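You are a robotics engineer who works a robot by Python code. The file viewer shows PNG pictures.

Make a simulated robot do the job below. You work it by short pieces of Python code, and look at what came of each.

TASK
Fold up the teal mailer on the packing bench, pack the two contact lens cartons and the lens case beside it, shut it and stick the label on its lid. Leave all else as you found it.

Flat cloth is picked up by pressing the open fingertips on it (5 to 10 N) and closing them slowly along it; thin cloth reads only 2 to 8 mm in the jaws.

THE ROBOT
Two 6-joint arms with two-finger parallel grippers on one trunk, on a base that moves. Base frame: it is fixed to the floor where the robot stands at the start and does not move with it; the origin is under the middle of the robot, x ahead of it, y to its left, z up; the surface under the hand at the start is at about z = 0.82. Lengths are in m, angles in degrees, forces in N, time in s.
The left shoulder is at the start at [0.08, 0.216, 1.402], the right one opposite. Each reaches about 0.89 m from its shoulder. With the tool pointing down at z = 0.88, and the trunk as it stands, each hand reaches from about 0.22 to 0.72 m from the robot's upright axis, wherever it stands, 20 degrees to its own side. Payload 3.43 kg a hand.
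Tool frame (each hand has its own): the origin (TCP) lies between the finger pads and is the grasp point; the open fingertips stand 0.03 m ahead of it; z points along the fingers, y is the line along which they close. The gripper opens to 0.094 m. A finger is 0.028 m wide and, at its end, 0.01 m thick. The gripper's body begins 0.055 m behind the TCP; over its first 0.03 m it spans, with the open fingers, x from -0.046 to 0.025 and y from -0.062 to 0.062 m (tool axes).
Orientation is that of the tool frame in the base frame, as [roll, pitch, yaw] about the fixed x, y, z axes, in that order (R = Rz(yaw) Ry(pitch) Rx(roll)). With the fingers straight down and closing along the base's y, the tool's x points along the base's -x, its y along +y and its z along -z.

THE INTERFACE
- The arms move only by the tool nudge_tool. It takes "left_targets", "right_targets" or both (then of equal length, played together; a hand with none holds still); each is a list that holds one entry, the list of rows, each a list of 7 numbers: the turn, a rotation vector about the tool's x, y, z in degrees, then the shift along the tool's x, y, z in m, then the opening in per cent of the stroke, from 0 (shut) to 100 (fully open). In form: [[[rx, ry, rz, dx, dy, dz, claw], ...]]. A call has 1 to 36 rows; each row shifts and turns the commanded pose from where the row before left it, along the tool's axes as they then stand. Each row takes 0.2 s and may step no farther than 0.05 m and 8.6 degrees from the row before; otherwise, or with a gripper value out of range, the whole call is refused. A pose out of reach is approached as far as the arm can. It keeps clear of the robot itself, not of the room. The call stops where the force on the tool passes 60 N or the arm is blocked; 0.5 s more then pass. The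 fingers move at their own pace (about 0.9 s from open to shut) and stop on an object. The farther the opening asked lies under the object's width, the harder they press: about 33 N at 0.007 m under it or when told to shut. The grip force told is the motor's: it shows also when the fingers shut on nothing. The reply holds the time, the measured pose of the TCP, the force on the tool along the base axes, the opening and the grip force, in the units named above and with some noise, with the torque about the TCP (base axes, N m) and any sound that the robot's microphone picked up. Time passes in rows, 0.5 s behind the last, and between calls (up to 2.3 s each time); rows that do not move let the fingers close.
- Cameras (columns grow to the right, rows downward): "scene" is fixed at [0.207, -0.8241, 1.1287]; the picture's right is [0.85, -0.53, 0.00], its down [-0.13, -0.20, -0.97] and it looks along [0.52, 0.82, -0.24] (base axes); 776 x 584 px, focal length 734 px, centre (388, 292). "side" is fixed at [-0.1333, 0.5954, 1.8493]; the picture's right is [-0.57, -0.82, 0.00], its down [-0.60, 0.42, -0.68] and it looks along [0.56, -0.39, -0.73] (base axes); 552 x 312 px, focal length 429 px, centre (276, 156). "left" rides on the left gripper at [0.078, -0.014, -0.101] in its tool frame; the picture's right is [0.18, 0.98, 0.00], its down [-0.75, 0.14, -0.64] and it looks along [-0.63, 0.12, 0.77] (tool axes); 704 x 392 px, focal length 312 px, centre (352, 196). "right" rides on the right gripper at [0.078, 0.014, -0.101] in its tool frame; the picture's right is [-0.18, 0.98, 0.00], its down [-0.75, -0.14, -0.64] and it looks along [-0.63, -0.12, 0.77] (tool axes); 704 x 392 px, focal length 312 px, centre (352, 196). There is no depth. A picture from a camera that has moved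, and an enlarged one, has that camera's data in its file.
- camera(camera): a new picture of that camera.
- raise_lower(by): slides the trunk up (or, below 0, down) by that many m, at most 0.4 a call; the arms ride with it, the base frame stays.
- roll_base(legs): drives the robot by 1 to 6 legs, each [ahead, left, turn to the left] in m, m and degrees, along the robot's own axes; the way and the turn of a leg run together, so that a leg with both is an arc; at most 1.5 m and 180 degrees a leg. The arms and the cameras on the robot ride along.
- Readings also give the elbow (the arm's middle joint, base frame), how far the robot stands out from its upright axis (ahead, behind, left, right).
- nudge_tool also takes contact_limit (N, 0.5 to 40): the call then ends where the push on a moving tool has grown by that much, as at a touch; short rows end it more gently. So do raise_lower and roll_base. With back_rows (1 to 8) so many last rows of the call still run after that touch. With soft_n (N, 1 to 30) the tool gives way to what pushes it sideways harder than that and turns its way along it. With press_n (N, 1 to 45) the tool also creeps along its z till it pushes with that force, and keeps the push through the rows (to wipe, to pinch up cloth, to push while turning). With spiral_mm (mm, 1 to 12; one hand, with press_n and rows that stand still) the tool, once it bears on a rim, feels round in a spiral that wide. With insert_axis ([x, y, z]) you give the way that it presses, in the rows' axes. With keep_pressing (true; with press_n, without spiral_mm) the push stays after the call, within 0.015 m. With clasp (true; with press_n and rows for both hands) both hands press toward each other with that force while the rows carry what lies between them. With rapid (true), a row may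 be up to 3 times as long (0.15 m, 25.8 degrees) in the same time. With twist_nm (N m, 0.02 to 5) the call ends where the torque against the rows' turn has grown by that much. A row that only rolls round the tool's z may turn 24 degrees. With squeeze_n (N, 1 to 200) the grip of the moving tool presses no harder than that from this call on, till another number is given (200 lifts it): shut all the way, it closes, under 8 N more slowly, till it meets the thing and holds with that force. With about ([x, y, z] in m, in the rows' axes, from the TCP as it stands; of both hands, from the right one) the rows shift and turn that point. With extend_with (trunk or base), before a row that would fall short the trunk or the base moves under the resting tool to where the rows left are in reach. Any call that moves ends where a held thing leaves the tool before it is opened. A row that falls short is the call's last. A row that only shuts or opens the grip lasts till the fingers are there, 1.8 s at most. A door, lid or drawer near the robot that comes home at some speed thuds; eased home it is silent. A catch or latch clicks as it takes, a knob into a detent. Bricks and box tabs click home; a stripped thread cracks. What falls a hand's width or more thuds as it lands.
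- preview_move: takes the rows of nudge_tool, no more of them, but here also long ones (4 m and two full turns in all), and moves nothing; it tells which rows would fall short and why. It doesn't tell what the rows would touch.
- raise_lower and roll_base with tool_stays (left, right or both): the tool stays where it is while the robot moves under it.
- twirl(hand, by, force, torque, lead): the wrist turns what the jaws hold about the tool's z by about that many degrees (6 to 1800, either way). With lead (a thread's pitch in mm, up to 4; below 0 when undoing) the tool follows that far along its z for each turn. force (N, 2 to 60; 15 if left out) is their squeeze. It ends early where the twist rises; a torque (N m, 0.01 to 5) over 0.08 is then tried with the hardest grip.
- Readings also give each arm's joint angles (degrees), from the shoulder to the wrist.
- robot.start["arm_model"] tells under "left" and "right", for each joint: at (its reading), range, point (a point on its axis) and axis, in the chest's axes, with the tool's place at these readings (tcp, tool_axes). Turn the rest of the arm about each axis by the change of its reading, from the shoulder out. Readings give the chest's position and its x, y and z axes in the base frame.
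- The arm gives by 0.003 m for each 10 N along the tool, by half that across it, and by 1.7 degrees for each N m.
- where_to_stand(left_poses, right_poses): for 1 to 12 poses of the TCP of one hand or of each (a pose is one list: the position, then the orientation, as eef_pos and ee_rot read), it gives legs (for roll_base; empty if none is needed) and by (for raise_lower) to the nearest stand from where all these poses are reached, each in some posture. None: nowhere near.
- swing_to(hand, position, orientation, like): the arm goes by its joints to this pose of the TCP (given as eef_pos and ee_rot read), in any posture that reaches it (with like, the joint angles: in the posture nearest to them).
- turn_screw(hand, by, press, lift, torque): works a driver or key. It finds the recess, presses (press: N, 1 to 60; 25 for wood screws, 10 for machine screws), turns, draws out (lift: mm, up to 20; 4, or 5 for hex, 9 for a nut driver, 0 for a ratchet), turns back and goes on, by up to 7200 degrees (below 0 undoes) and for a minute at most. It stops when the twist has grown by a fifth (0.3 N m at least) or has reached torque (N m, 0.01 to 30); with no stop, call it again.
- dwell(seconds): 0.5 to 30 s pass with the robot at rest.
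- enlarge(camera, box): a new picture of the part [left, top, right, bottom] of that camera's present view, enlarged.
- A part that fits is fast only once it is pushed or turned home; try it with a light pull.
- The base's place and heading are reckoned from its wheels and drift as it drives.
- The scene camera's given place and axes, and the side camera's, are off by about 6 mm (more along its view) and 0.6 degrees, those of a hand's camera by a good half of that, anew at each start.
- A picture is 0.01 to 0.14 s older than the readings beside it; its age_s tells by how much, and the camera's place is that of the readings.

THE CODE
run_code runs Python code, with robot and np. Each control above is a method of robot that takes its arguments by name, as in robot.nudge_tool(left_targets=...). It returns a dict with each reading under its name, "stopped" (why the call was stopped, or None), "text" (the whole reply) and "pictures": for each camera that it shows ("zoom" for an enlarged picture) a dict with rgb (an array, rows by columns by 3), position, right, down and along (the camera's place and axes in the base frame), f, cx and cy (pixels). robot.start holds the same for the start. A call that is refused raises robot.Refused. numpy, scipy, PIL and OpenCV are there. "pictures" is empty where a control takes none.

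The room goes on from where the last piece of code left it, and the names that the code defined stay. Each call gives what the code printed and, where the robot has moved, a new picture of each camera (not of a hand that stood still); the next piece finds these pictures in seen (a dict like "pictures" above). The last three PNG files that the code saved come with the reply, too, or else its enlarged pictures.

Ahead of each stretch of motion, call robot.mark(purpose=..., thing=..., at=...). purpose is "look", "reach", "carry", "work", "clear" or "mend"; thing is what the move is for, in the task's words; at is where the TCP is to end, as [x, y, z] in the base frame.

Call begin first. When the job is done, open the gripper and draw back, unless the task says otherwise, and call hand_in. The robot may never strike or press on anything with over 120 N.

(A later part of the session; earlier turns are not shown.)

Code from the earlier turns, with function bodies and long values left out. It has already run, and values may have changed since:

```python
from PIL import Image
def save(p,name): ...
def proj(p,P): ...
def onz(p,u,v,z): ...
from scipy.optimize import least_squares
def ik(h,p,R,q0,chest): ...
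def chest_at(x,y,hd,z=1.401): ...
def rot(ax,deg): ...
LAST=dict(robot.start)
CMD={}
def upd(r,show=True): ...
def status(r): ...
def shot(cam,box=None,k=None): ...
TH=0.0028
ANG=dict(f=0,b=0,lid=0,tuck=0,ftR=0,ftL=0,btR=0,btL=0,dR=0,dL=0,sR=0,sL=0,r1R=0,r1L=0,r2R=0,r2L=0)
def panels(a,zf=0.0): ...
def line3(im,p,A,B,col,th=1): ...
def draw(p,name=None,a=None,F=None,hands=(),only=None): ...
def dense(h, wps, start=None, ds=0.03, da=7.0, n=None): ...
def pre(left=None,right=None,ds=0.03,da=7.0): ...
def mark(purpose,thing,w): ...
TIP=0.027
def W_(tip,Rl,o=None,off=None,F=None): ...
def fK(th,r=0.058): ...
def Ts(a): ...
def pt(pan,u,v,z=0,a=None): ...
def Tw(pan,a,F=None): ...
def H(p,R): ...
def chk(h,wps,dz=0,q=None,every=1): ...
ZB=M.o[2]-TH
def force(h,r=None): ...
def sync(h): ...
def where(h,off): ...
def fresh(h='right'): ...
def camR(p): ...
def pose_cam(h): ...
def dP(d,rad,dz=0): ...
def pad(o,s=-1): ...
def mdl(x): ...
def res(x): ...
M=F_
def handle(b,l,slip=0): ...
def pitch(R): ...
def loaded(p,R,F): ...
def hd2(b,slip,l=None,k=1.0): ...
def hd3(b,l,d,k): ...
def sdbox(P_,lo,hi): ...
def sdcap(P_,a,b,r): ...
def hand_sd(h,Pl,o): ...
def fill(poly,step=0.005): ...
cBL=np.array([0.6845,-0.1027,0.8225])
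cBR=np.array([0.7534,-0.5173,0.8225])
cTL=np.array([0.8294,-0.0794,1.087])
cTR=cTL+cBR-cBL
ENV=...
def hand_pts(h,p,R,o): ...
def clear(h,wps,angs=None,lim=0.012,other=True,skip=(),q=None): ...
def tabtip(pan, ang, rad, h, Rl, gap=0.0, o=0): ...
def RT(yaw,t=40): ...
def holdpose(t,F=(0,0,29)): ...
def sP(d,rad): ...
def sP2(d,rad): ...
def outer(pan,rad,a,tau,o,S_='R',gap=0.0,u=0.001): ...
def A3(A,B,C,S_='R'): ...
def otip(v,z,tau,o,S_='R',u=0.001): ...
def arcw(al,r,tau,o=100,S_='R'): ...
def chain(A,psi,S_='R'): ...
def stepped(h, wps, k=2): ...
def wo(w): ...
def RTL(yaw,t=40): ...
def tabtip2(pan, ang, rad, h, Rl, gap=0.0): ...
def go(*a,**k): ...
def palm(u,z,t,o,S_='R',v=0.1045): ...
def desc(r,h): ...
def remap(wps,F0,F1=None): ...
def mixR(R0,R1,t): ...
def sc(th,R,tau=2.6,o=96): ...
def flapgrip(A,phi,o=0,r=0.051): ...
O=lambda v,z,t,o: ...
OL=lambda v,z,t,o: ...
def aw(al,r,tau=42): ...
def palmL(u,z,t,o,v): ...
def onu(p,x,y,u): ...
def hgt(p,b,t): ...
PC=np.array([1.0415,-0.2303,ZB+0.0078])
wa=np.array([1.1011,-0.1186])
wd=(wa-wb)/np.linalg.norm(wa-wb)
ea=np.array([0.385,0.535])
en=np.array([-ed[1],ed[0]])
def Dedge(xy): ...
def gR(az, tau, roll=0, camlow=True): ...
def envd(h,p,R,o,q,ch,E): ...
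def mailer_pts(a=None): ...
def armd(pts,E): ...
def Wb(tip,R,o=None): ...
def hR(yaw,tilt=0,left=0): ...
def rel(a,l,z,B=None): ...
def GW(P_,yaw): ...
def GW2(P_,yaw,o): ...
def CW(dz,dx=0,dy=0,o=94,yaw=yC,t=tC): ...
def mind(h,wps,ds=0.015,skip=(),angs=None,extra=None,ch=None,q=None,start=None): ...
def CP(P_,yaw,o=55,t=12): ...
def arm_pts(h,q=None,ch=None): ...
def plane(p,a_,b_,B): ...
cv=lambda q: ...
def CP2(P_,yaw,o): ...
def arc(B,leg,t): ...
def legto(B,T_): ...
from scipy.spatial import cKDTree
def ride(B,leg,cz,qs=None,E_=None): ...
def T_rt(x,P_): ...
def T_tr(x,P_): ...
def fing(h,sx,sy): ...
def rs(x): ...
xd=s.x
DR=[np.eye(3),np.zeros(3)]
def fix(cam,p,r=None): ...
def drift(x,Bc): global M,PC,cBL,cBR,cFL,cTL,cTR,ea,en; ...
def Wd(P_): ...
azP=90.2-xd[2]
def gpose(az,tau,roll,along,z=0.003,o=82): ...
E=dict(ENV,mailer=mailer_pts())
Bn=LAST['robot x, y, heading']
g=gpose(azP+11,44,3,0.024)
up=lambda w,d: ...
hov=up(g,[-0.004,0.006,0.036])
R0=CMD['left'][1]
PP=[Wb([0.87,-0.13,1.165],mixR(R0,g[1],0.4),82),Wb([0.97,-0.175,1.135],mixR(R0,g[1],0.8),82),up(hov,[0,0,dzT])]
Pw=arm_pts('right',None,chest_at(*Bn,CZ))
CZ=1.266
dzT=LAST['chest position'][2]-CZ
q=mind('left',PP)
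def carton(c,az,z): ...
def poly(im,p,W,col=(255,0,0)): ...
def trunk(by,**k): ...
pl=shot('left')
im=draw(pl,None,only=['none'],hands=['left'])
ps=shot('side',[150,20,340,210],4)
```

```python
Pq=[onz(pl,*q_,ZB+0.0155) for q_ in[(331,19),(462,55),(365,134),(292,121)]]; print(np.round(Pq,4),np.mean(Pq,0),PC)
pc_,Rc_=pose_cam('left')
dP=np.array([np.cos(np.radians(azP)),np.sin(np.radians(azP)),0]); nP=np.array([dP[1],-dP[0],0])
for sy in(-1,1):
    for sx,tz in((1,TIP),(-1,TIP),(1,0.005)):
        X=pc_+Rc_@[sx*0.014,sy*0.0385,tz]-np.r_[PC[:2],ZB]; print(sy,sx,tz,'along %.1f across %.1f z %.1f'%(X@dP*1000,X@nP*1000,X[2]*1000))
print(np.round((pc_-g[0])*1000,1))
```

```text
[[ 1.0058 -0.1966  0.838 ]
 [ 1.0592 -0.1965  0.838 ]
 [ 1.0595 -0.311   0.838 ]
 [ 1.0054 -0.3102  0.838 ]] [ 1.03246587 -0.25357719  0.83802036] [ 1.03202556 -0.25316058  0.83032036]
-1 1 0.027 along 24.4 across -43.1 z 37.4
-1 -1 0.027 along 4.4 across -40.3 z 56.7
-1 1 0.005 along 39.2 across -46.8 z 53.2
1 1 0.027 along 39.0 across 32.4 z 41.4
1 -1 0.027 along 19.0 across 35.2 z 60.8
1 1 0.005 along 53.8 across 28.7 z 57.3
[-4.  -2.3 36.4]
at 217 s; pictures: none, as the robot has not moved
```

```python
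c=CMD['left']; w=(c[0]+nP*0.0055-dP*0.002,c[1],82)
r=go([w],None)
pc_,Rc_=pose_cam('left'); X=pc_+Rc_@[0.014,-0.0385,TIP]-np.r_[PC[:2],ZB]; print('near corner',X@dP*1000,X@nP*1000,X[2]*1000)
r=trunk(-round(float(X[2]-0.002),4),contact_limit=6)
pc_,Rc_=pose_cam('left')
for sy in(-1,1):
    X=pc_+Rc_@[0.014,sy*0.0385,TIP]-np.r_[PC[:2],ZB]; print(sy,'along %.1f across %.1f z %.1f'%(X@dP*1000,X@nP*1000,X[2]*1000))
pl=shot('left'); save(pl,'a.png')
```

```text
left err mm [ 1.3 -0.9  0.3] deg 0.2
t 217.8 stopped: None
  left tipM [ 394.4 -550.4   45.9] rot [175.9, 43.7, 96.8] F(M) [ 0.2  0.4 -0.3] w 0.0769 g 0.1 q [ 22  54   0  27  41 -61 -75]
  right tipM [-291.2 -643.5   62. ] rot [-180.0, 35.2, 136.7] F(M) [-0.4 -0.   0.9] w 0.023 g 0.0 q [  8 -11   0 133   4 -87  -6]
  >> left joints allow a turn about the tool's z of: [90.0, -240.0]
near corner 25.094194433235153 -36.76082642788309 37.423686793352395
t 220.5 stopped: None
  left tipM [ 394.  -551.7   12.2] rot [175.9, 43.8, 96.7] F(M) [-1.3 -0.4  0. ] w 0.0769 g 0.0 q [ 22  54   0  27  41 -61 -75]
  right tipM [-291.3 -642.9   26.2] rot [-180.0, 35.2, 136.7] F(M) [-0.7  0.  -0.9] w 0.023 g 0.1 q [  8 -11   0 133   4 -87  -6]
chest [0.2113, 0.0492, 1.2694]
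-1 along 23.5 across -37.7 z 1.9
1 along 38.2 across 37.8 z 6.0
at 221 s; pictures: scene, right, left, side, a.png
```

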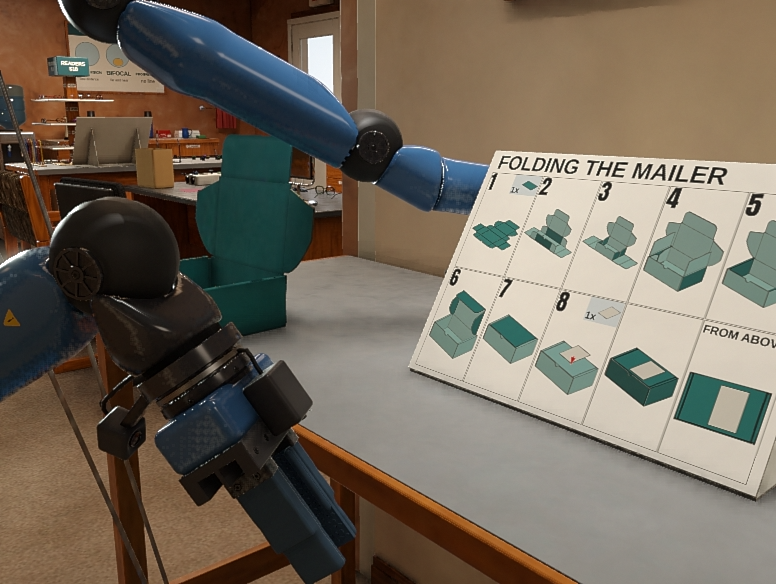

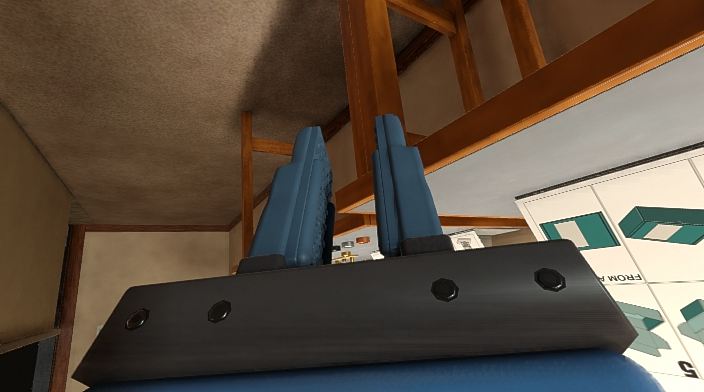

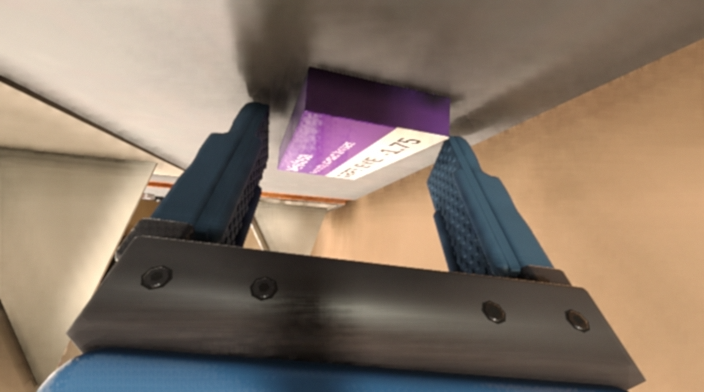

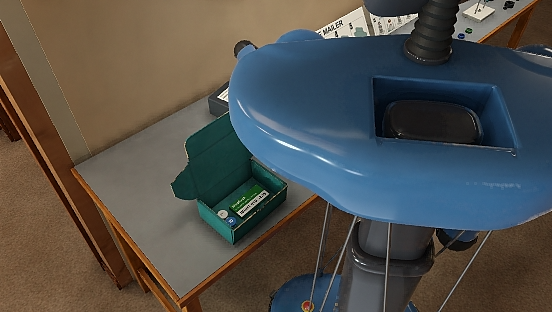

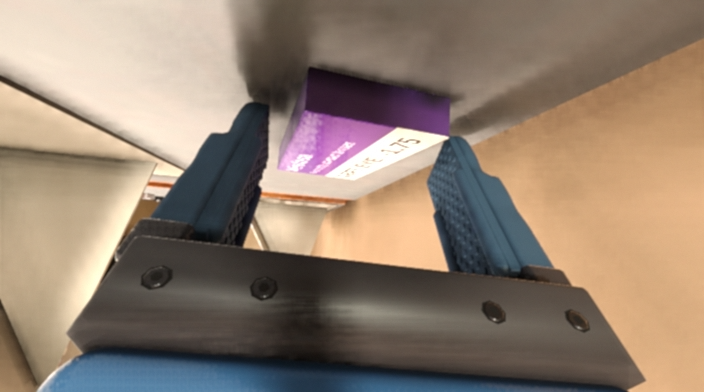

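```python
c=CMD['left']
r=go([(c[0],c[1],42)],None,squeeze_n=16)
pl=shot('left'); save(pl,'a.png')
```

```text
left err mm [ 0.3 -2.3 -0.2] deg 0.2
t 222.2 stopped: None
  left tipM [ 393.4 -551.9   12.2] rot [175.9, 43.8, 96.7] F(M) [-0.3 -0.6  0.5] w 0.0538 g 14.0 q [ 22  54   0  27  41 -61 -75]
  right tipM [-291.3 -642.8   26.1] rot [-180.0, 35.2, 136.7] F(M) [ 0.1 -0.5  0.4] w 0.023 g 0.1 q [  8 -11   0 133   4 -87  -6]
  >> left joints allow a turn about the tool's z of: [90.0, -240.0]
at 222 s; pictures: scene, left, side, a.png
```

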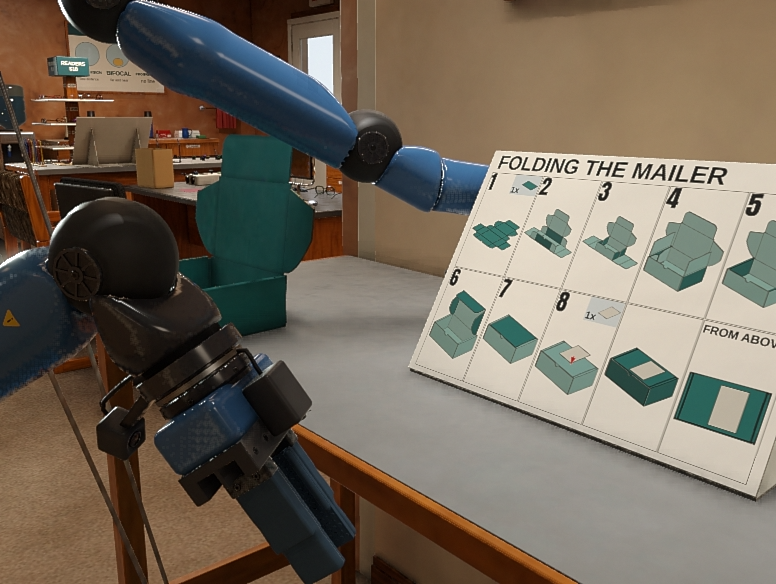

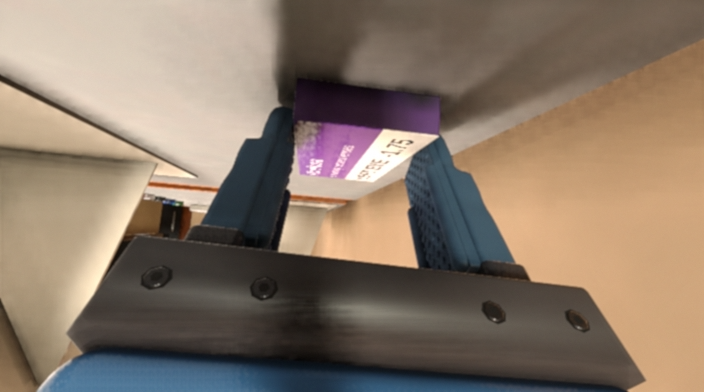

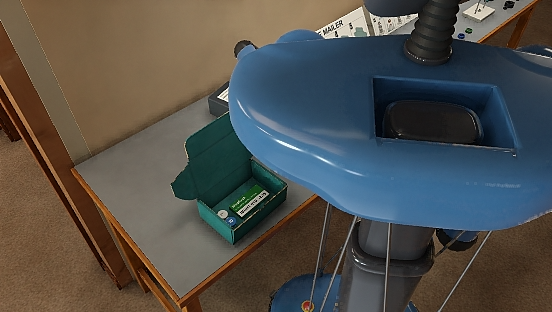

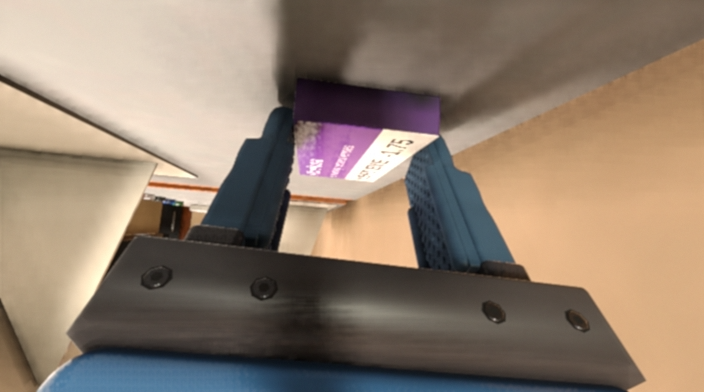

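```python
Pq=np.array([onz(pl,*q_,ZB+0.0155) for q_ in[(294,122),(438,134),(372,183),(300,175)]]); print(np.round(Pq,4))
pc_,Rc_=pose_cam('left'); CMD['left']=(pc_,Rc_)
yv=Rc_[:,1].copy(); yv[2]=0; yv/=np.linalg.norm(yv); dH=np.array([-yv[1],yv[0],0]); azH=np.degrees(np.arctan2(dH[1],dH[0])); print('azH',azH)
cen=(Pq[0]+Pq[1])/2-dH*0.0573; cen[2]=ZB; offP=Rc_.T@(cen-pc_); RP0=rot([0,0,1],-azH)@Rc_; print(cen,offP)
HELD=np.array([Rc_.T@(cen+dH*a_+yv*b_+[0,0,c_]-pc_) for a_ in np.linspace(-.0573,.0573,9) for b_ in(-.0273,0,.0273) for c_ in(0,.0155)])
def PW(P_,az,o=42): R=rot([0,0,1],az)@RP0; return (np.asarray(P_,float)-R@offP,R,o)
def heldd(wps,start,E_,h='left'):
    Tr={n:cKDTree(v) for n,v in E_.items()}; best={}
    for i,(p,R,o) in enumerate(dense(h,wps,start=start,ds=0.015,da=4)):
        for n in Tr:
            d=Tr[n].query(p+HELD@R.T)[0].min()
            if d<best.get(n,(0.06,))[0]: best[n]=(round(d,3),i)
    print('held:',best)
dzU=0.185; st_=(pc_+[0,0,dzU],Rc_); chU=chest_at(*Bn,LAST['chest position'][2]+dzU)
BR=[0.096,0.064,14.9]; BRr=np.r_[Wd([BR[0],BR[1],0])[:2],BR[2]-xd[2]]; print('return stand (reported frame)',BRr)
azR=M.yaw+90-(BRr[2]-Bn[2])
OUT=[PW([1.0,-0.24,1.075],azH),PW([0.93,-0.21,1.125],azH),PW([0.80,-0.22,1.13],azH-4),PW([0.68,-0.25,1.09],azH-20),PW(rel(0.46,-0.05,0.975,Bn),azR)]
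q=mind('left',OUT,ch=chU,start=st_,extra={'Rarm':arm_pts('right',None,chU)})
heldd(OUT,st_,dict(E,Rarm=arm_pts('right',None,chU)))
q_=LAST['left_joint angles']
for w in OUT: q_,e,_=ik('left',w[0],w[1],q_,chU); print(np.round(q_),round(e,4))
legR=legto(np.array(Bn),BRr); print(legR); ride(Bn,legR,chU[0][2],qs={'left':q,'right':None})
```

```text
[[ 1.0024 -0.2079  0.838 ]
 [ 1.0526 -0.194   0.838 ]
 [ 1.074  -0.3156  0.838 ]
 [ 1.0205 -0.3195  0.838 ]]
azH 99.75264299164277
[ 1.03724005 -0.25745715  0.82252036] [-0.008725   -0.00126078  0.05415937]
return stand (reported frame) [ 0.09437905  0.06527586 13.43135132]
44 steps; body-wall 30@0 | q [-12   6   0 101  43 -94 -74]
held: {'wall': (np.float64(0.049), 0), 'card': (np.float64(0.04), 16)}
[ 22.  41.   0.  64.  36. -80. -59.] 0.0
[ 22.  31.   0.  91.  35. -94. -49.] 0.0
[  15.   18.    0.  115.   34. -101.  -41.] 0.0
[   6.    9.    0.  120.   38. -100.  -48.] 0.0
[-12.   6.   0. 101.  43. -94. -74.] 0.0
[-0.1213, -0.0142, 56.5]
[  0.21    0.049 -43.1  ] D 0.247 leg [-0.13  0.46] ['left card 120 zmin 0.98', 'right card 387 zmin 1.02']
[  0.189   0.061 -31.8  ] D 0.266 leg [-0.01  0.47] ['left card 110 zmin 0.98', 'right card 319 zmin 1.02']
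[  0.166   0.069 -20.5  ] D 0.288 leg [0.11 0.47] ['left mailer 40 zmin 0.98', 'right card 260 zmin 1.02']
[ 0.142  0.073 -9.2  ] D 0.311 leg [0.22 0.44] ['left mailer 23 zmin 0.98', 'right card 213 zmin 1.02']
[0.118 0.071 2.1  ] D 0.335 leg [0.33 0.39] ['left mailer 28 zmin 0.98', 'right card 180 zmin 1.02']
[ 0.094  0.065 13.4  ] D 0.360 leg [0.42 0.32] ['left mailer 55 zmin 0.98', 'right mailer 152 zmin 1.02']
at 222 s; pictures: none, as the robot has not moved
```

```python
def dustW(S_,th,beta=45,o=0,back=0.0,su=0.232,d=0.040,a=None,off=0.0):
    s=-1 if S_=='R' else 1; T=Ts(dict(ANG,**{'d'+S_:th},**(a or {})))['d'+S_]; b=np.radians(beta)
    z=-(np.cos(b)*np.array([1,0,0])+np.sin(b)*np.array([0,s,0])); x=-np.sin(b)*np.array([1,0,0])+np.cos(b)*np.array([0,s,0])
    Rl=T[:3,:3]@np.stack([x,np.cross(z,x),z],1); c=(T@np.r_[np.array([su,s*(0.097+d),-TH/2+off])-z*back,1])[:3]
    return W_(c,Rl,o)
def tuckW(th,beta=0,o=0,back=0.0,su=0.325,v=0.070,a=None,S_='L',camtip=True):
    s=-1 if S_=='R' else 1; T=Ts(dict(ANG,tuck=th,**(a or {})))['tuck']; b=np.radians(beta)
    z=-(np.cos(b)*np.array([0,s,0])+np.sin(b)*np.array([1,0,0])); x=(np.cos(b)*np.array([1,0,0])-np.sin(b)*np.array([0,s,0]))*(1 if camtip else -1)
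    Rl=T[:3,:3]@np.stack([x,np.cross(z,x),z],1); c=(T@np.r_[np.array([su,s*v,-TH/2])-z*back,1])[:3]
    return W_(c,Rl,o)
def iks(h,wps,q,ch,lab=''):
    out=[]
    for w in wps:
        q,e,pts=ik(h,w[0],w[1],q,ch); out.append(str(np.round(q[[0,1,3,4,5,6]]).astype(int).tolist())+('' if e<1e-3 else ' FAIL%.3f'%e))
    print(lab,' '.join(out)); return q
for Bt,cz in[(BRr,1.453),(BRr+[0.02,0,0],1.42)]:
    ch=chest_at(*Bt,cz); print(Bt,cz)
    for be in(35,50):
        iks('right',[dustW('R',t,be) for t in(5,45,90,135)],[-10,10,0,100,0,-90,0],ch,'dR b%d'%be)
        iks('left',[dustW('L',t,be) for t in(0,45,90,135)],[10,10,0,100,0,-90,0],ch,'dL b%d'%be)
    for be in(0,30,60):
        for ct in(True,False): iks('left',[tuckW(t,be,camtip=ct) for t in(0,33,66,100)],[20,10,0,100,60,-90,60 if ct else -90],ch,'tuck b%d %s'%(be,ct))
```

```text
[ 0.09437905  0.06527586 13.43135132] 1.453
dR b35 [0, 22, 82, 36, -104, -70] [-8, 7, 106, 20, -92, -28] [-28, 7, 108, -13, -92, 27] [-37, 24, 82, -31, -107, 74]
dL b35 [12, 31, 68, 35, -112, -92] [9, 10, 103, 27, -99, -47] [-9, 2, 114, -3, -90, 6] [-25, 14, 98, -30, -103, 57]
dR b50 [5, 20, 79, 50, -99, -75] [-4, -1, 109, 30, -76, -34] [-32, -1, 111, -23, -75, 34] [-43, 22, 79, -45, -102, 78]
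dL b50 [17, 32, 58, 48, -110, -96] [15, 4, 103, 40, -88, -54] [-10, -7, 118, -6, -69, 8] [-31, 9, 97, -44, -94, 62]
tuck b0 True [16, 32, 48, 87, -108, 89] [16, 26, 57, 88, -109, 59] [17, 23, 59, 87, -109, 24] [18, 23, 54, 85, -109, -15]
tuck b0 False [16, 32, 48, 87, -108, -91] [16, 26, 57, 88, -109, -121] [17, 23, 59, 87, -109, -156] [18, 23, 54, 85, -109, -172] FAIL0.081
tuck b30 True [12, 31, 70, 63, -112, 101] [15, 16, 92, 65, -101, 77] [18, 4, 96, 74, -87, 41] [19, 2, 83, 92, -82, -7]
tuck b30 False [12, 31, 70, 63, -112, -79] [15, 16, 92, 65, -101, -103] [18, 4, 96, 74, -87, -139] [19, 2, 83, 92, -82, -172] FAIL0.052
tuck b60 True [3, 34, 81, 35, -115, 104] FAIL0.032 [4, 13, 112, 33, -101, 90] [7, -9, 119, 43, -64, 61] [8, -15, 99, 99, -41, -11]
tuck b60 False [3, 34, 81, 35, -115, -76] FAIL0.032 [4, 13, 112, 33, -101, -90] [7, -9, 119, 43, -64, -119] [8, -15, 99, 99, -41, -172] FAIL0.068
[ 0.11437905  0.06527586 13.43135132] 1.42
dR b35 [-1, 20, 92, 38, -110, -65] [-10, 6, 114, 20, -97, -25] [-30, 7, 115, -14, -98, 28] [-39, 23, 90, -32, -113, 72]
dL b35 [13, 28, 79, 37, -115, -88] FAIL0.021 [10, 9, 110, 28, -105, -45] [-9, 1, 122, -3, -96, 6] [-25, 12, 106, -31, -109, 54]
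dR b50 [5, 17, 89, 52, -103, -69] [-6, -2, 117, 29, -80, -30] [-35, -2, 118, -24, -82, 33] [-45, 21, 86, -47, -108, 75]
dL b50 [18, 29, 70, 50, -115, -90] FAIL0.007 [16, 3, 111, 41, -94, -50] [-10, -9, 125, -5, -75, 7] [-32, 8, 105, -44, -100, 58]
tuck b0 True [17, 27, 63, 90, -109, 99] [18, 22, 70, 91, -110, 68] [18, 19, 72, 90, -111, 33] [19, 18, 68, 88, -111, -6]
tuck b0 False [17, 27, 63, 90, -109, -81] [18, 22, 70, 91, -110, -112] [18, 19, 72, 90, -111, -147] [19, 18, 68, 88, -111, -172] FAIL0.048
tuck b30 True [13, 29, 80, 66, -115, 108] FAIL0.007 [16, 15, 100, 67, -105, 83] [19, 2, 105, 74, -91, 47] [21, -2, 93, 91, -83, 0]
tuck b30 False [13, 29, 80, 66, -115, -72] FAIL0.007 [16, 15, 100, 67, -105, -97] [19, 2, 105, 74, -91, -133] [21, -2, 93, 91, -83, -172] FAIL0.029
tuck b60 True [4, 34, 89, 38, -115, 109] FAIL0.065 [5, 13, 119, 35, -108, 94] [8, -10, 126, 42, -69, 65] [10, -19, 108, 93, -43, -3]
tuck b60 False [4, 34, 89, 38, -115, -71] FAIL0.065 [5, 13, 119, 35, -108, -87] [8, -10, 126, 42, -69, -115] [10, -19, 108, 93, -43, -172] FAIL0.040
at 222 s; pictures: none, as the robot has not moved
```

```python
robot.mark(purpose='carry',thing='purple contact lens carton',at=[0.54,0.25,0.87])
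r=trunk(0.22)
pl=shot('left'); im=draw(pl,None,only=['none']); pc_,Rc_=pose_cam('left'); Hc=HELD.reshape(9,3,2,3)
poly(im,pl,[pc_+Rc_@Hc[i,j,1] for i,j in((0,0),(0,2),(8,2),(8,0))]); Image.fromarray(im).save('a.png')
CMD['left']=(pc_,Rc_)
OUT=[PW([1.005,-0.24,1.09],azH),PW([0.93,-0.215,1.13],azH),PW([0.80,-0.22,1.135],azH-4),PW([0.66,-0.25,1.10],azH-20),PW(rel(0.425,-0.05,0.985),azR)]
q=mind('left',OUT,extra={'Rarm':arm_pts('right')}); heldd(OUT,CMD['left'],dict(E,Rarm=arm_pts('right')))
pre(OUT,None,ds=0.04)
BRr=np.array([0.095,0.07,14.0]); legR=legto(np.array(Bn),BRr); print(legR); ride(Bn,legR,LAST['chest position'][2],qs={'left':q,'right':None})
```

```text
t 225.5 stopped: None
  left tipM [ 392.7 -550.5  229.9] rot [175.9, 43.6, 96.7] F(M) [-0.  -0.6 -0.6] w 0.0538 g 13.4 q [ 22  54   0  28  41 -61 -74]
  right tipM [-290.5 -643.8  245.9] rot [-180.0, 35.2, 136.7] F(M) [-0.4 -0.   0. ] w 0.023 g 0.0 q [  8 -11   0 133   4 -87  -6]
chest [0.2123, 0.0481, 1.4871]
43 steps; body-wall 30@0 | q [-13   0   0 104  42 -91 -75]
held: {'wall': (np.float64(0.049), 0), 'card': (np.float64(0.045), 14)}
19 rows: every row is in reach
[-0.1221, -0.0086, 57.1]
[  0.21    0.049 -43.1  ] D 0.247 leg [-0.13  0.46] ['left card 145 zmin 0.99', 'right card 405 zmin 1.06']
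[  0.19    0.062 -31.68 ] D 0.265 leg [-0.01  0.47] ['left mailer 118 zmin 0.99', 'right card 335 zmin 1.06']
[  0.167   0.071 -20.26 ] D 0.286 leg [0.11 0.47] ['left mailer 51 zmin 0.99', 'right card 275 zmin 1.06']
[ 0.143  0.076 -8.84 ] D 0.310 leg [0.22 0.43] ['left mailer 56 zmin 0.99', 'right card 227 zmin 1.06']
[0.119 0.075 2.58 ] D 0.334 leg [0.33 0.38] ['left mailer 63 zmin 0.99', 'right card 194 zmin 1.06']
[ 0.095  0.07  14.   ] D 0.358 leg [0.42 0.31] ['left mailer 91 zmin 0.99', 'right mailer 158 zmin 1.06']
at 226 s; pictures: scene, right, left, side, a.png
```

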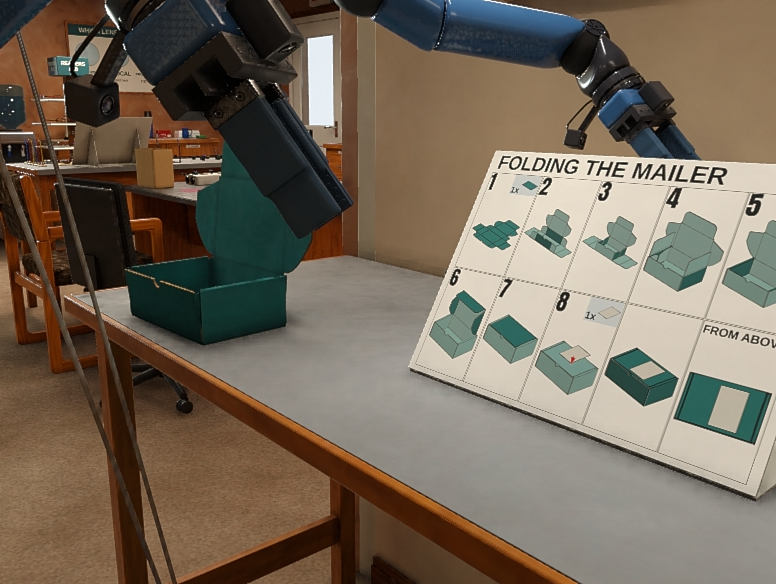

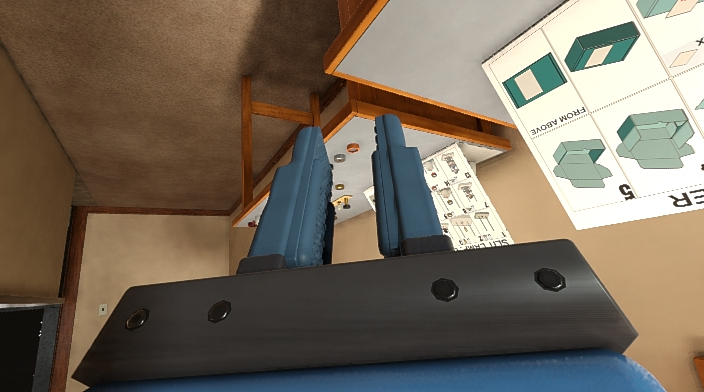

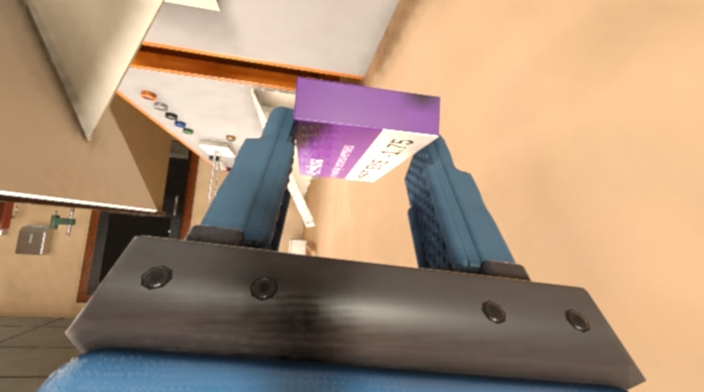

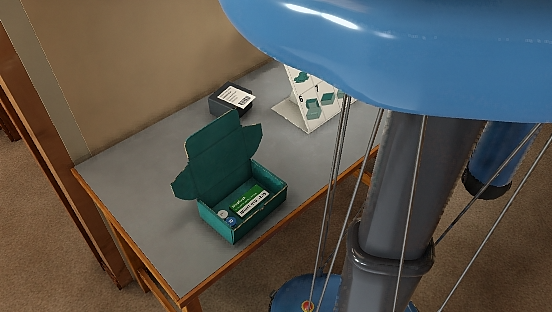

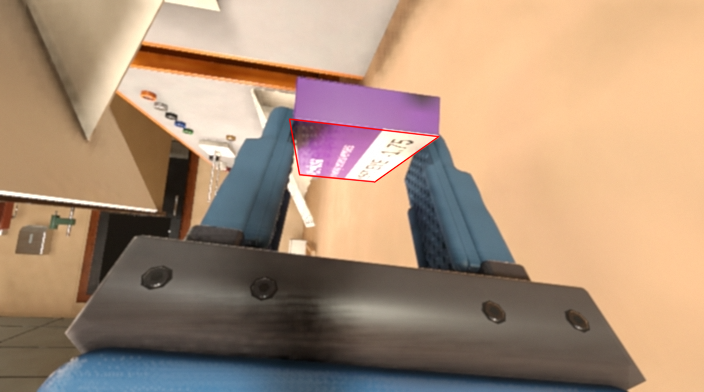

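```python
r=go(OUT,None,ds=0.04)
pl=shot('left'); im=draw(pl,None,only=['none']); pc_,Rc_=pose_cam('left')
poly(im,pl,[pc_+Rc_@Hc[i,j,1] for i,j in((0,0),(0,2),(8,2),(8,0))]); Image.fromarray(im).save('a.png')
assert abs(r['left_width']-0.0538)<0.002
r=upd(robot.roll_base(legs=[[-0.122,-0.008,57]]))
print(r['robot x, y, heading'],r['chest position'])
for h in('left','right'): CMD[h]=pose_cam(h)
pr=shot('right'); im=draw(pr,None); poly(im,pr,[cBL,cBR,cTR,cTL],(0,255,0)); Image.fromarray(im).save('b.png')
pc=shot('scene',[60,60,420,360],2); draw(pc,'c.png',hands=['left','right'])
```

```text
left err mm [5.8 3.2 2.5] deg 0.3
t 230.0 stopped: None
  left tipM [-127.5 -475.7  175.9] rot [175.6, 43.8, 41.3] F(M) [-0.6  0.  -0.6] w 0.0538 g 14.1 q [-12   0   0 105  43 -92 -75]
  right tipM [-291.1 -642.9  247.5] rot [-180.0, 35.2, 136.7] F(M) [ 0.9 -0.7 -0.9] w 0.023 g 0.2 q [  8 -11   0 133   4 -87  -6]
  >> left joints allow a turn about the tool's z of: [90.0, -240.0]
t 233.2 stopped: None
  left tipM [-44.6 -60.7 176. ] rot [175.6, 43.8, 100.1] F(M) [1.1 0.4 0.3] w 0.0538 g 13.7 q [-12   0   0 105  43 -92 -75]
  right tipM [  12.9 -285.2  246.9] rot [-179.9, 35.2, -164.5] F(M) [0.4 0.3 0.6] w 0.023 g 0.1 q [  8 -11   0 133   4 -87  -6]
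[0.0957, 0.0669, 15.6] [0.0967, 0.0724, 1.4857]
at 233 s; pictures: scene, right, left, side, a.png, b.png, c.png
```

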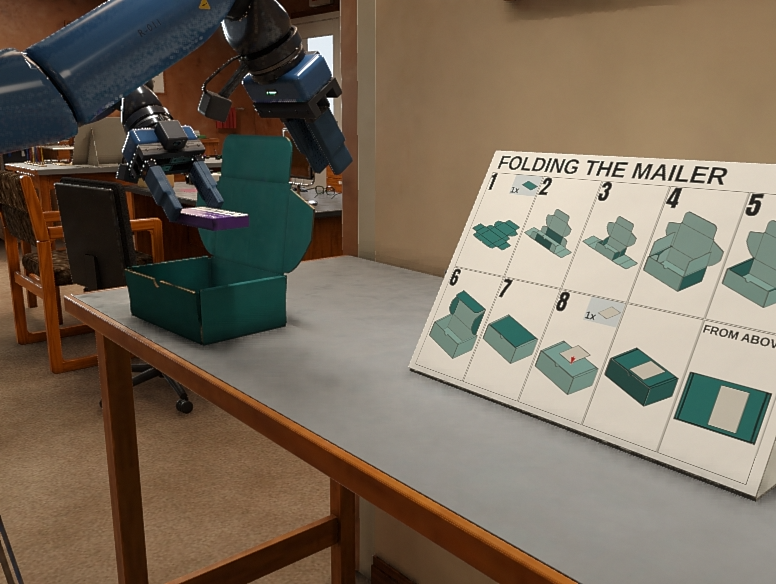

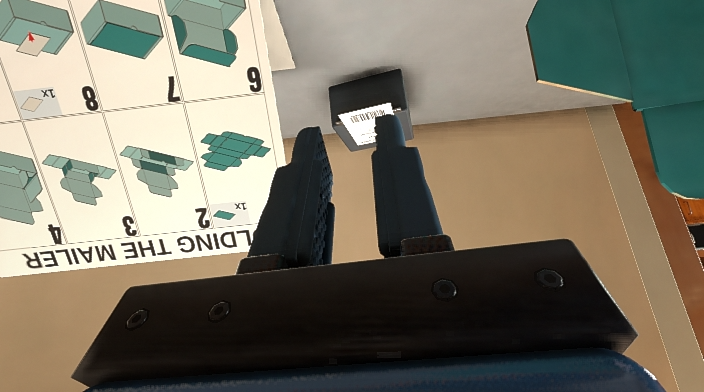

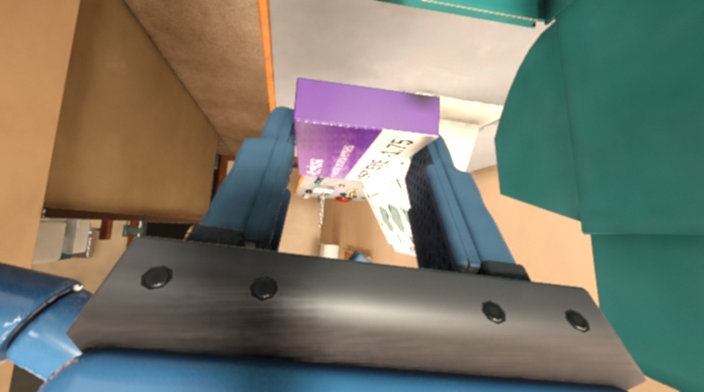

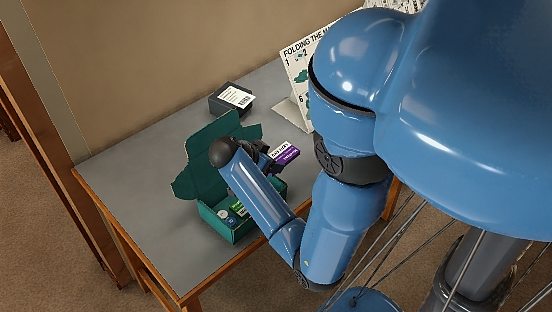

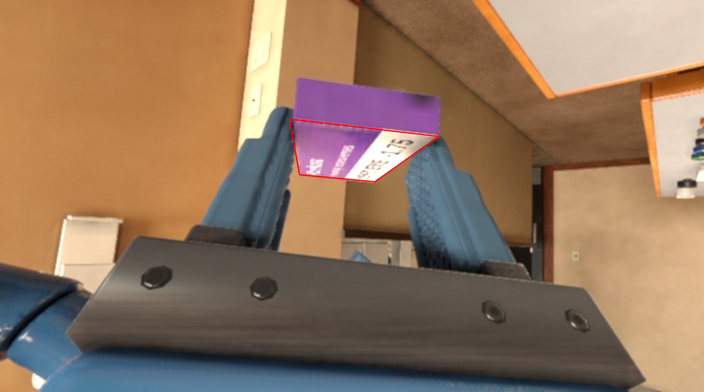

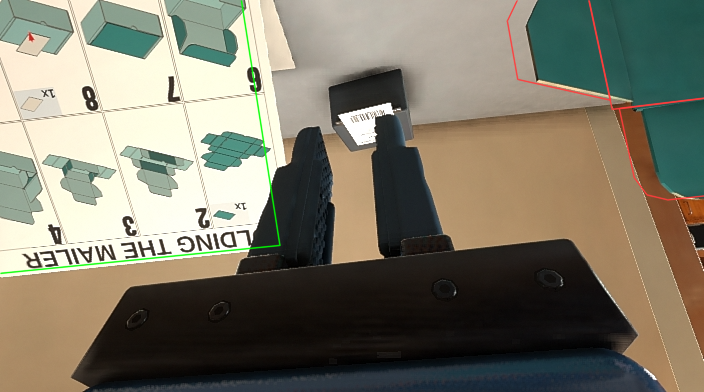

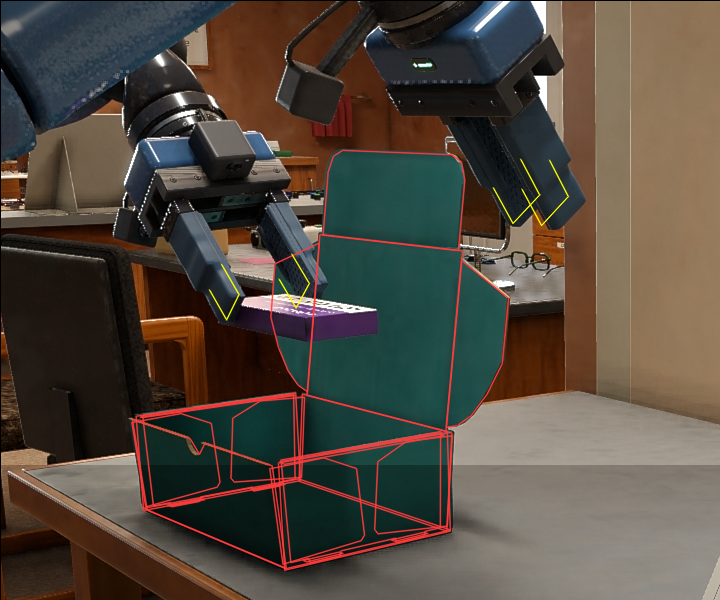

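```python
pa=shot('right',[510,0,704,210],4); draw(pa,'a.png',only=['dR','lid','tuck'])
pb=shot('left',[470,0,640,260],3); draw(pb,'b.png',only=['dR','lid','tuck','sR','r2R'])
pc2=shot('scene',[150,130,370,240],4); draw(pc2,'c.png',hands=['left','right'],only=['dR','lid','tuck'])
```

```text
at 233 s; pictures: a.png, b.png, c.png
```

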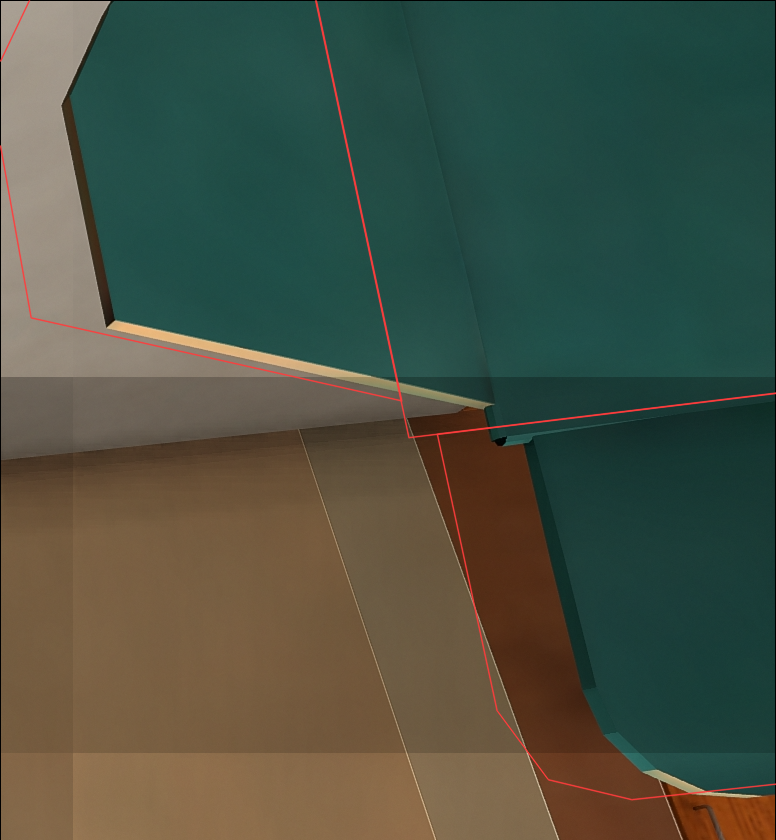

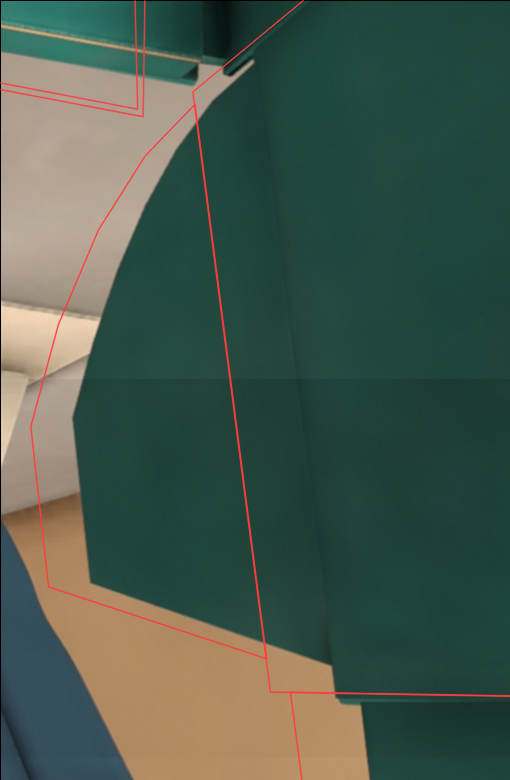

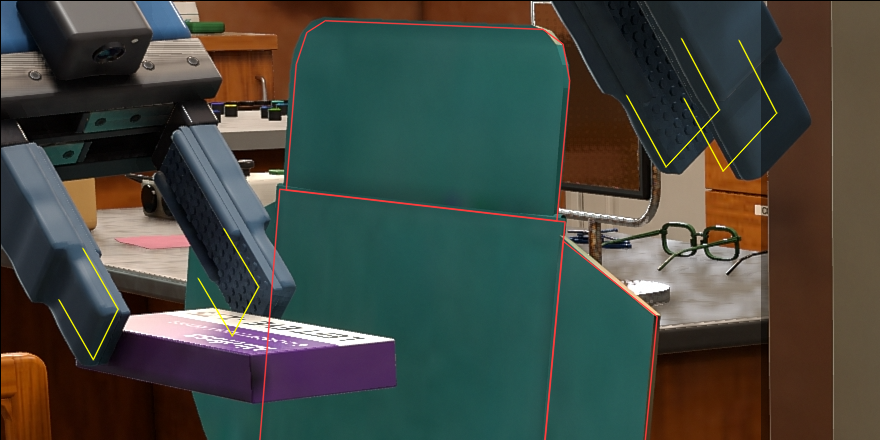

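```python
Bc=np.r_[LAST['robot x, y, heading'][:2],0]
Wp=lambda pan,u,v,z=0: M.w(pt(pan,u,v,z))
obsD=[(pa,Wp('dR',0.248,-0.1625),(115,320)),(pa,Wp('dR',0.202,-0.1625),(70,96)),(pa,Wp('dR',0.270,-0.097),(495,404)),(pa,Wp('tuck',0.277,-0.092),(533,438)),
(pb,Wp('dR',0.248,-0.1625),(91,583)),(pb,Wp('dR',0.202,-0.1625),(73,417)),(pb,Wp('dR',0.270,-0.097),(332,665)),(pb,Wp('tuck',0.277,-0.092),(360,701)),(pb,Wp('sR',0.0698,-0.183,-TH),(195,85)),
(pr,Wd([0.877,0.084,ZB]),None)]
def rs(x):
    out=[]
    for p_,X,uv in obsD[:-1]:
        Xr=T_tr(x,X)[0]; d=(Xr-p_['position'])@p_['along']; out+=list((proj(p_,Xr)[0]-uv)*d/p_['f']*1000)
    return np.r_[out,x[0]*100,x[1]*100]
s=least_squares(rs,[0,0,0],x_scale=[.001,.001,.1],loss='soft_l1'); print(s.x,np.round(s.fun,1))
drift(s.x,Bc); print(M.o,M.yaw,'DR',np.degrees(np.arctan2(DR[0][1,0],DR[0][0,0])),DR[1])
pc2=shot('scene',[150,130,370,240],4); draw(pc2,'a.png',hands=['left','right'],only=['dR','lid','tuck'])
pr=shot('right'); im=draw(pr,None,only=['dR','lid','tuck']); poly(im,pr,[cBL,cBR,cTR,cTL],(0,255,0)); Image.fromarray(im).save('b.png')
ps=shot('side',[190,135,310,250],5); im=draw(ps,None,only=['base','f','b','sR','sL'],hands=['left']); pc_,Rc_=pose_cam('left'); poly(im,ps,[pc_+Rc_@Hc[i,j,1] for i,j in((0,0),(0,2),(8,2),(8,0))],(255,255,0)); poly(im,ps,carton(M.w([-0.001,-0.0205,0]),M.yaw+90,M.o[2]+0.0155),(0,255,255)); Image.fromarray(im).save('c.png')
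```

```text
[-0.00071294  0.0031384  -1.96472567] [-0.4 -0.7 -0.3 -2.1 -0.6 -2.3 -0.8 -2.5  0.7 -0.3  0.2 -1.3  1.  -1.5  0.9 -1.4 -1.8 -0.3 -0.1  0.3]
[0.53827896 0.24652117 0.82532036] 13.056624424870696 DR 0.4960769863302996 [-0.00018666 -0.00270935  0.        ]
at 233 s; pictures: a.png, b.png, c.png
```

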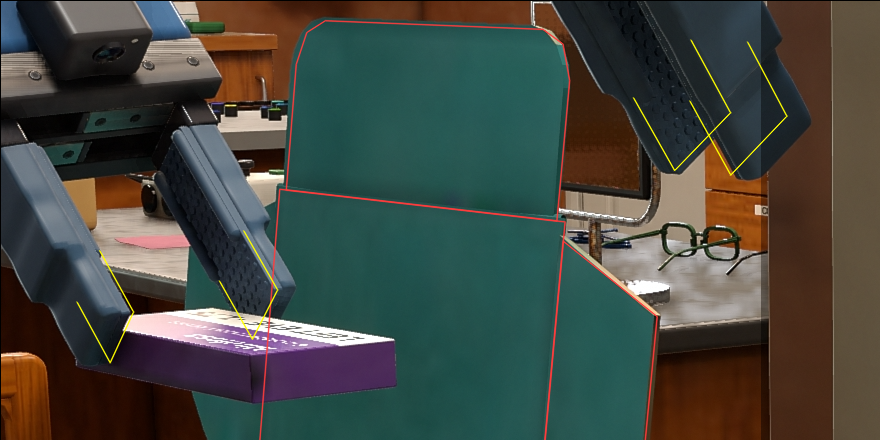

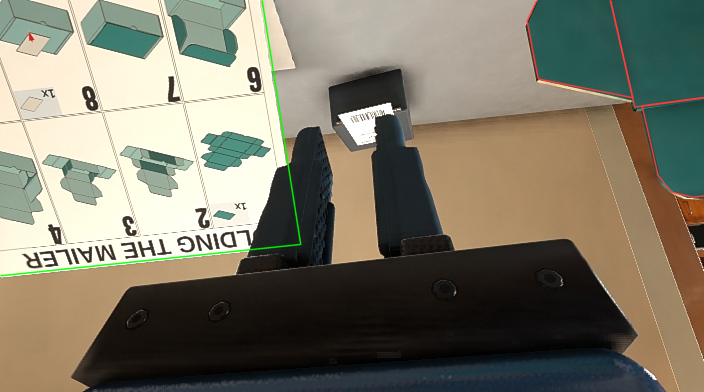

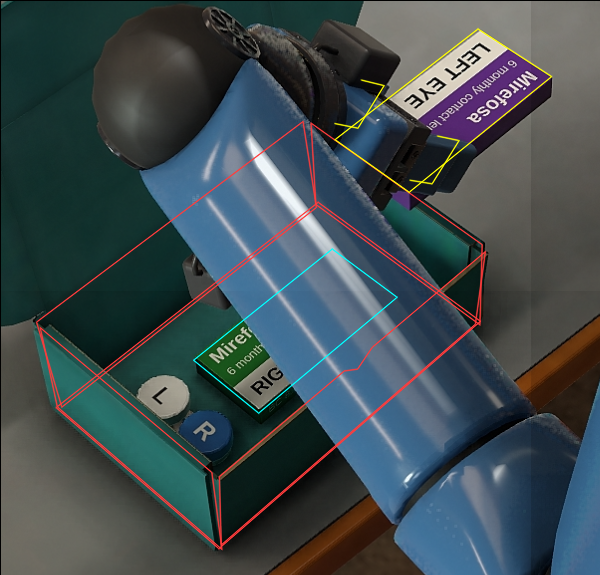

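```python
CMD['left']=pose_cam('left'); yB=M.yaw+90; E=dict(ENV,mailer=mailer_pts())
print(np.round(M.l(CMD['left'][0]+CMD['left'][1]@offP)*1000))
IN=[PW(M.w([-0.008,-0.035,0.125]),yB),PW(M.w([-0.001,-0.021,0.085]),yB),PW(M.w([-0.001,-0.020,0.035]),yB),PW(M.w([-0.001,-0.020,0.0165]),yB)]
mind('left',IN,extra={'Rarm':arm_pts('right')}); heldd(IN,CMD['left'],{n:M.w(fill(pl_)) for n,pl_ in panels(ANG,-TH/2).items() if n in('f','b','r2R','r2L','lid')})
mark('carry','purple contact lens carton',IN[-1])
r=go(IN[:-1],None,ds=0.03)
r=go(IN[-1:],None,ds=0.01,contact_limit=4)
pc_,Rc_=pose_cam('left'); print(np.round(M.l(pc_+Rc_@offP)*1000,1),force('left'))
```

```text
[-46. -99. 162.]
15 steps; body-r1L 12@14, body-r2L 12@14, body-ftL 17@14, body-sL 17@14, body-f 19@14, body-btL 20@14, fing-base 20@14, body-b 26@14, body-lid 27@14, fing-r1L 29@14, fing-r2L 29@14, cam-sL 29@14, cam-r1L 29@14, body-dL 29@14, fing-ftL 32@14, cam-ftL 32@14, fing-btL 34@14, fing-sL 35@14 | q [   0    8    0   68   45  -80 -103]
held: {'r2R': (np.float64(0.024), 10), 'f': (np.float64(0.042), 14), 'b': (np.float64(0.044), 14), 'lid': (np.float64(0.05), 9)}
left err mm [-1.   3.3 -1. ] deg 0.3
t 235.1 stopped: None
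  left tipM [-1.4  8.5 47.6] rot [175.5, 43.4, 100.1] F(M) [ 0.  -0.4  0.6] w 0.0538 g 13.9 q [   0    8    0   73   44  -83 -101]
  right tipM [   5.7 -298.5  245.7] rot [-179.9, 35.2, -164.5] F(M) [0.6 0.1 0.2] w 0.023 g 0.2 q [  8 -11   0 133   4 -87  -6]
  >> left joints allow a turn about the tool's z of: [70.0, -270.0]
left err mm [-0.6  2.9  0.3] deg 0.0
t 236.2 stopped: None
  left tipM [-1.1  8.  30.5] rot [175.7, 43.6, 100.1] F(M) [ 0.5 -1.   0.9] w 0.0538 g 13.8 q [   0    9    0   68   44  -80 -104]
  right tipM [   5.9 -298.4  245.7] rot [-179.9, 35.2, -164.5] F(M) [-0.7 -0.1 -0.4] w 0.023 g 0.1 q [  8 -11   0 133   4 -87  -6]
  >> left joints allow a turn about the tool's z of: [60.0, -270.0]
[ -3.8 -17.7  16.6] [ 0.5 -1.1  1. ]
at 236 s; pictures: scene, left, side
```

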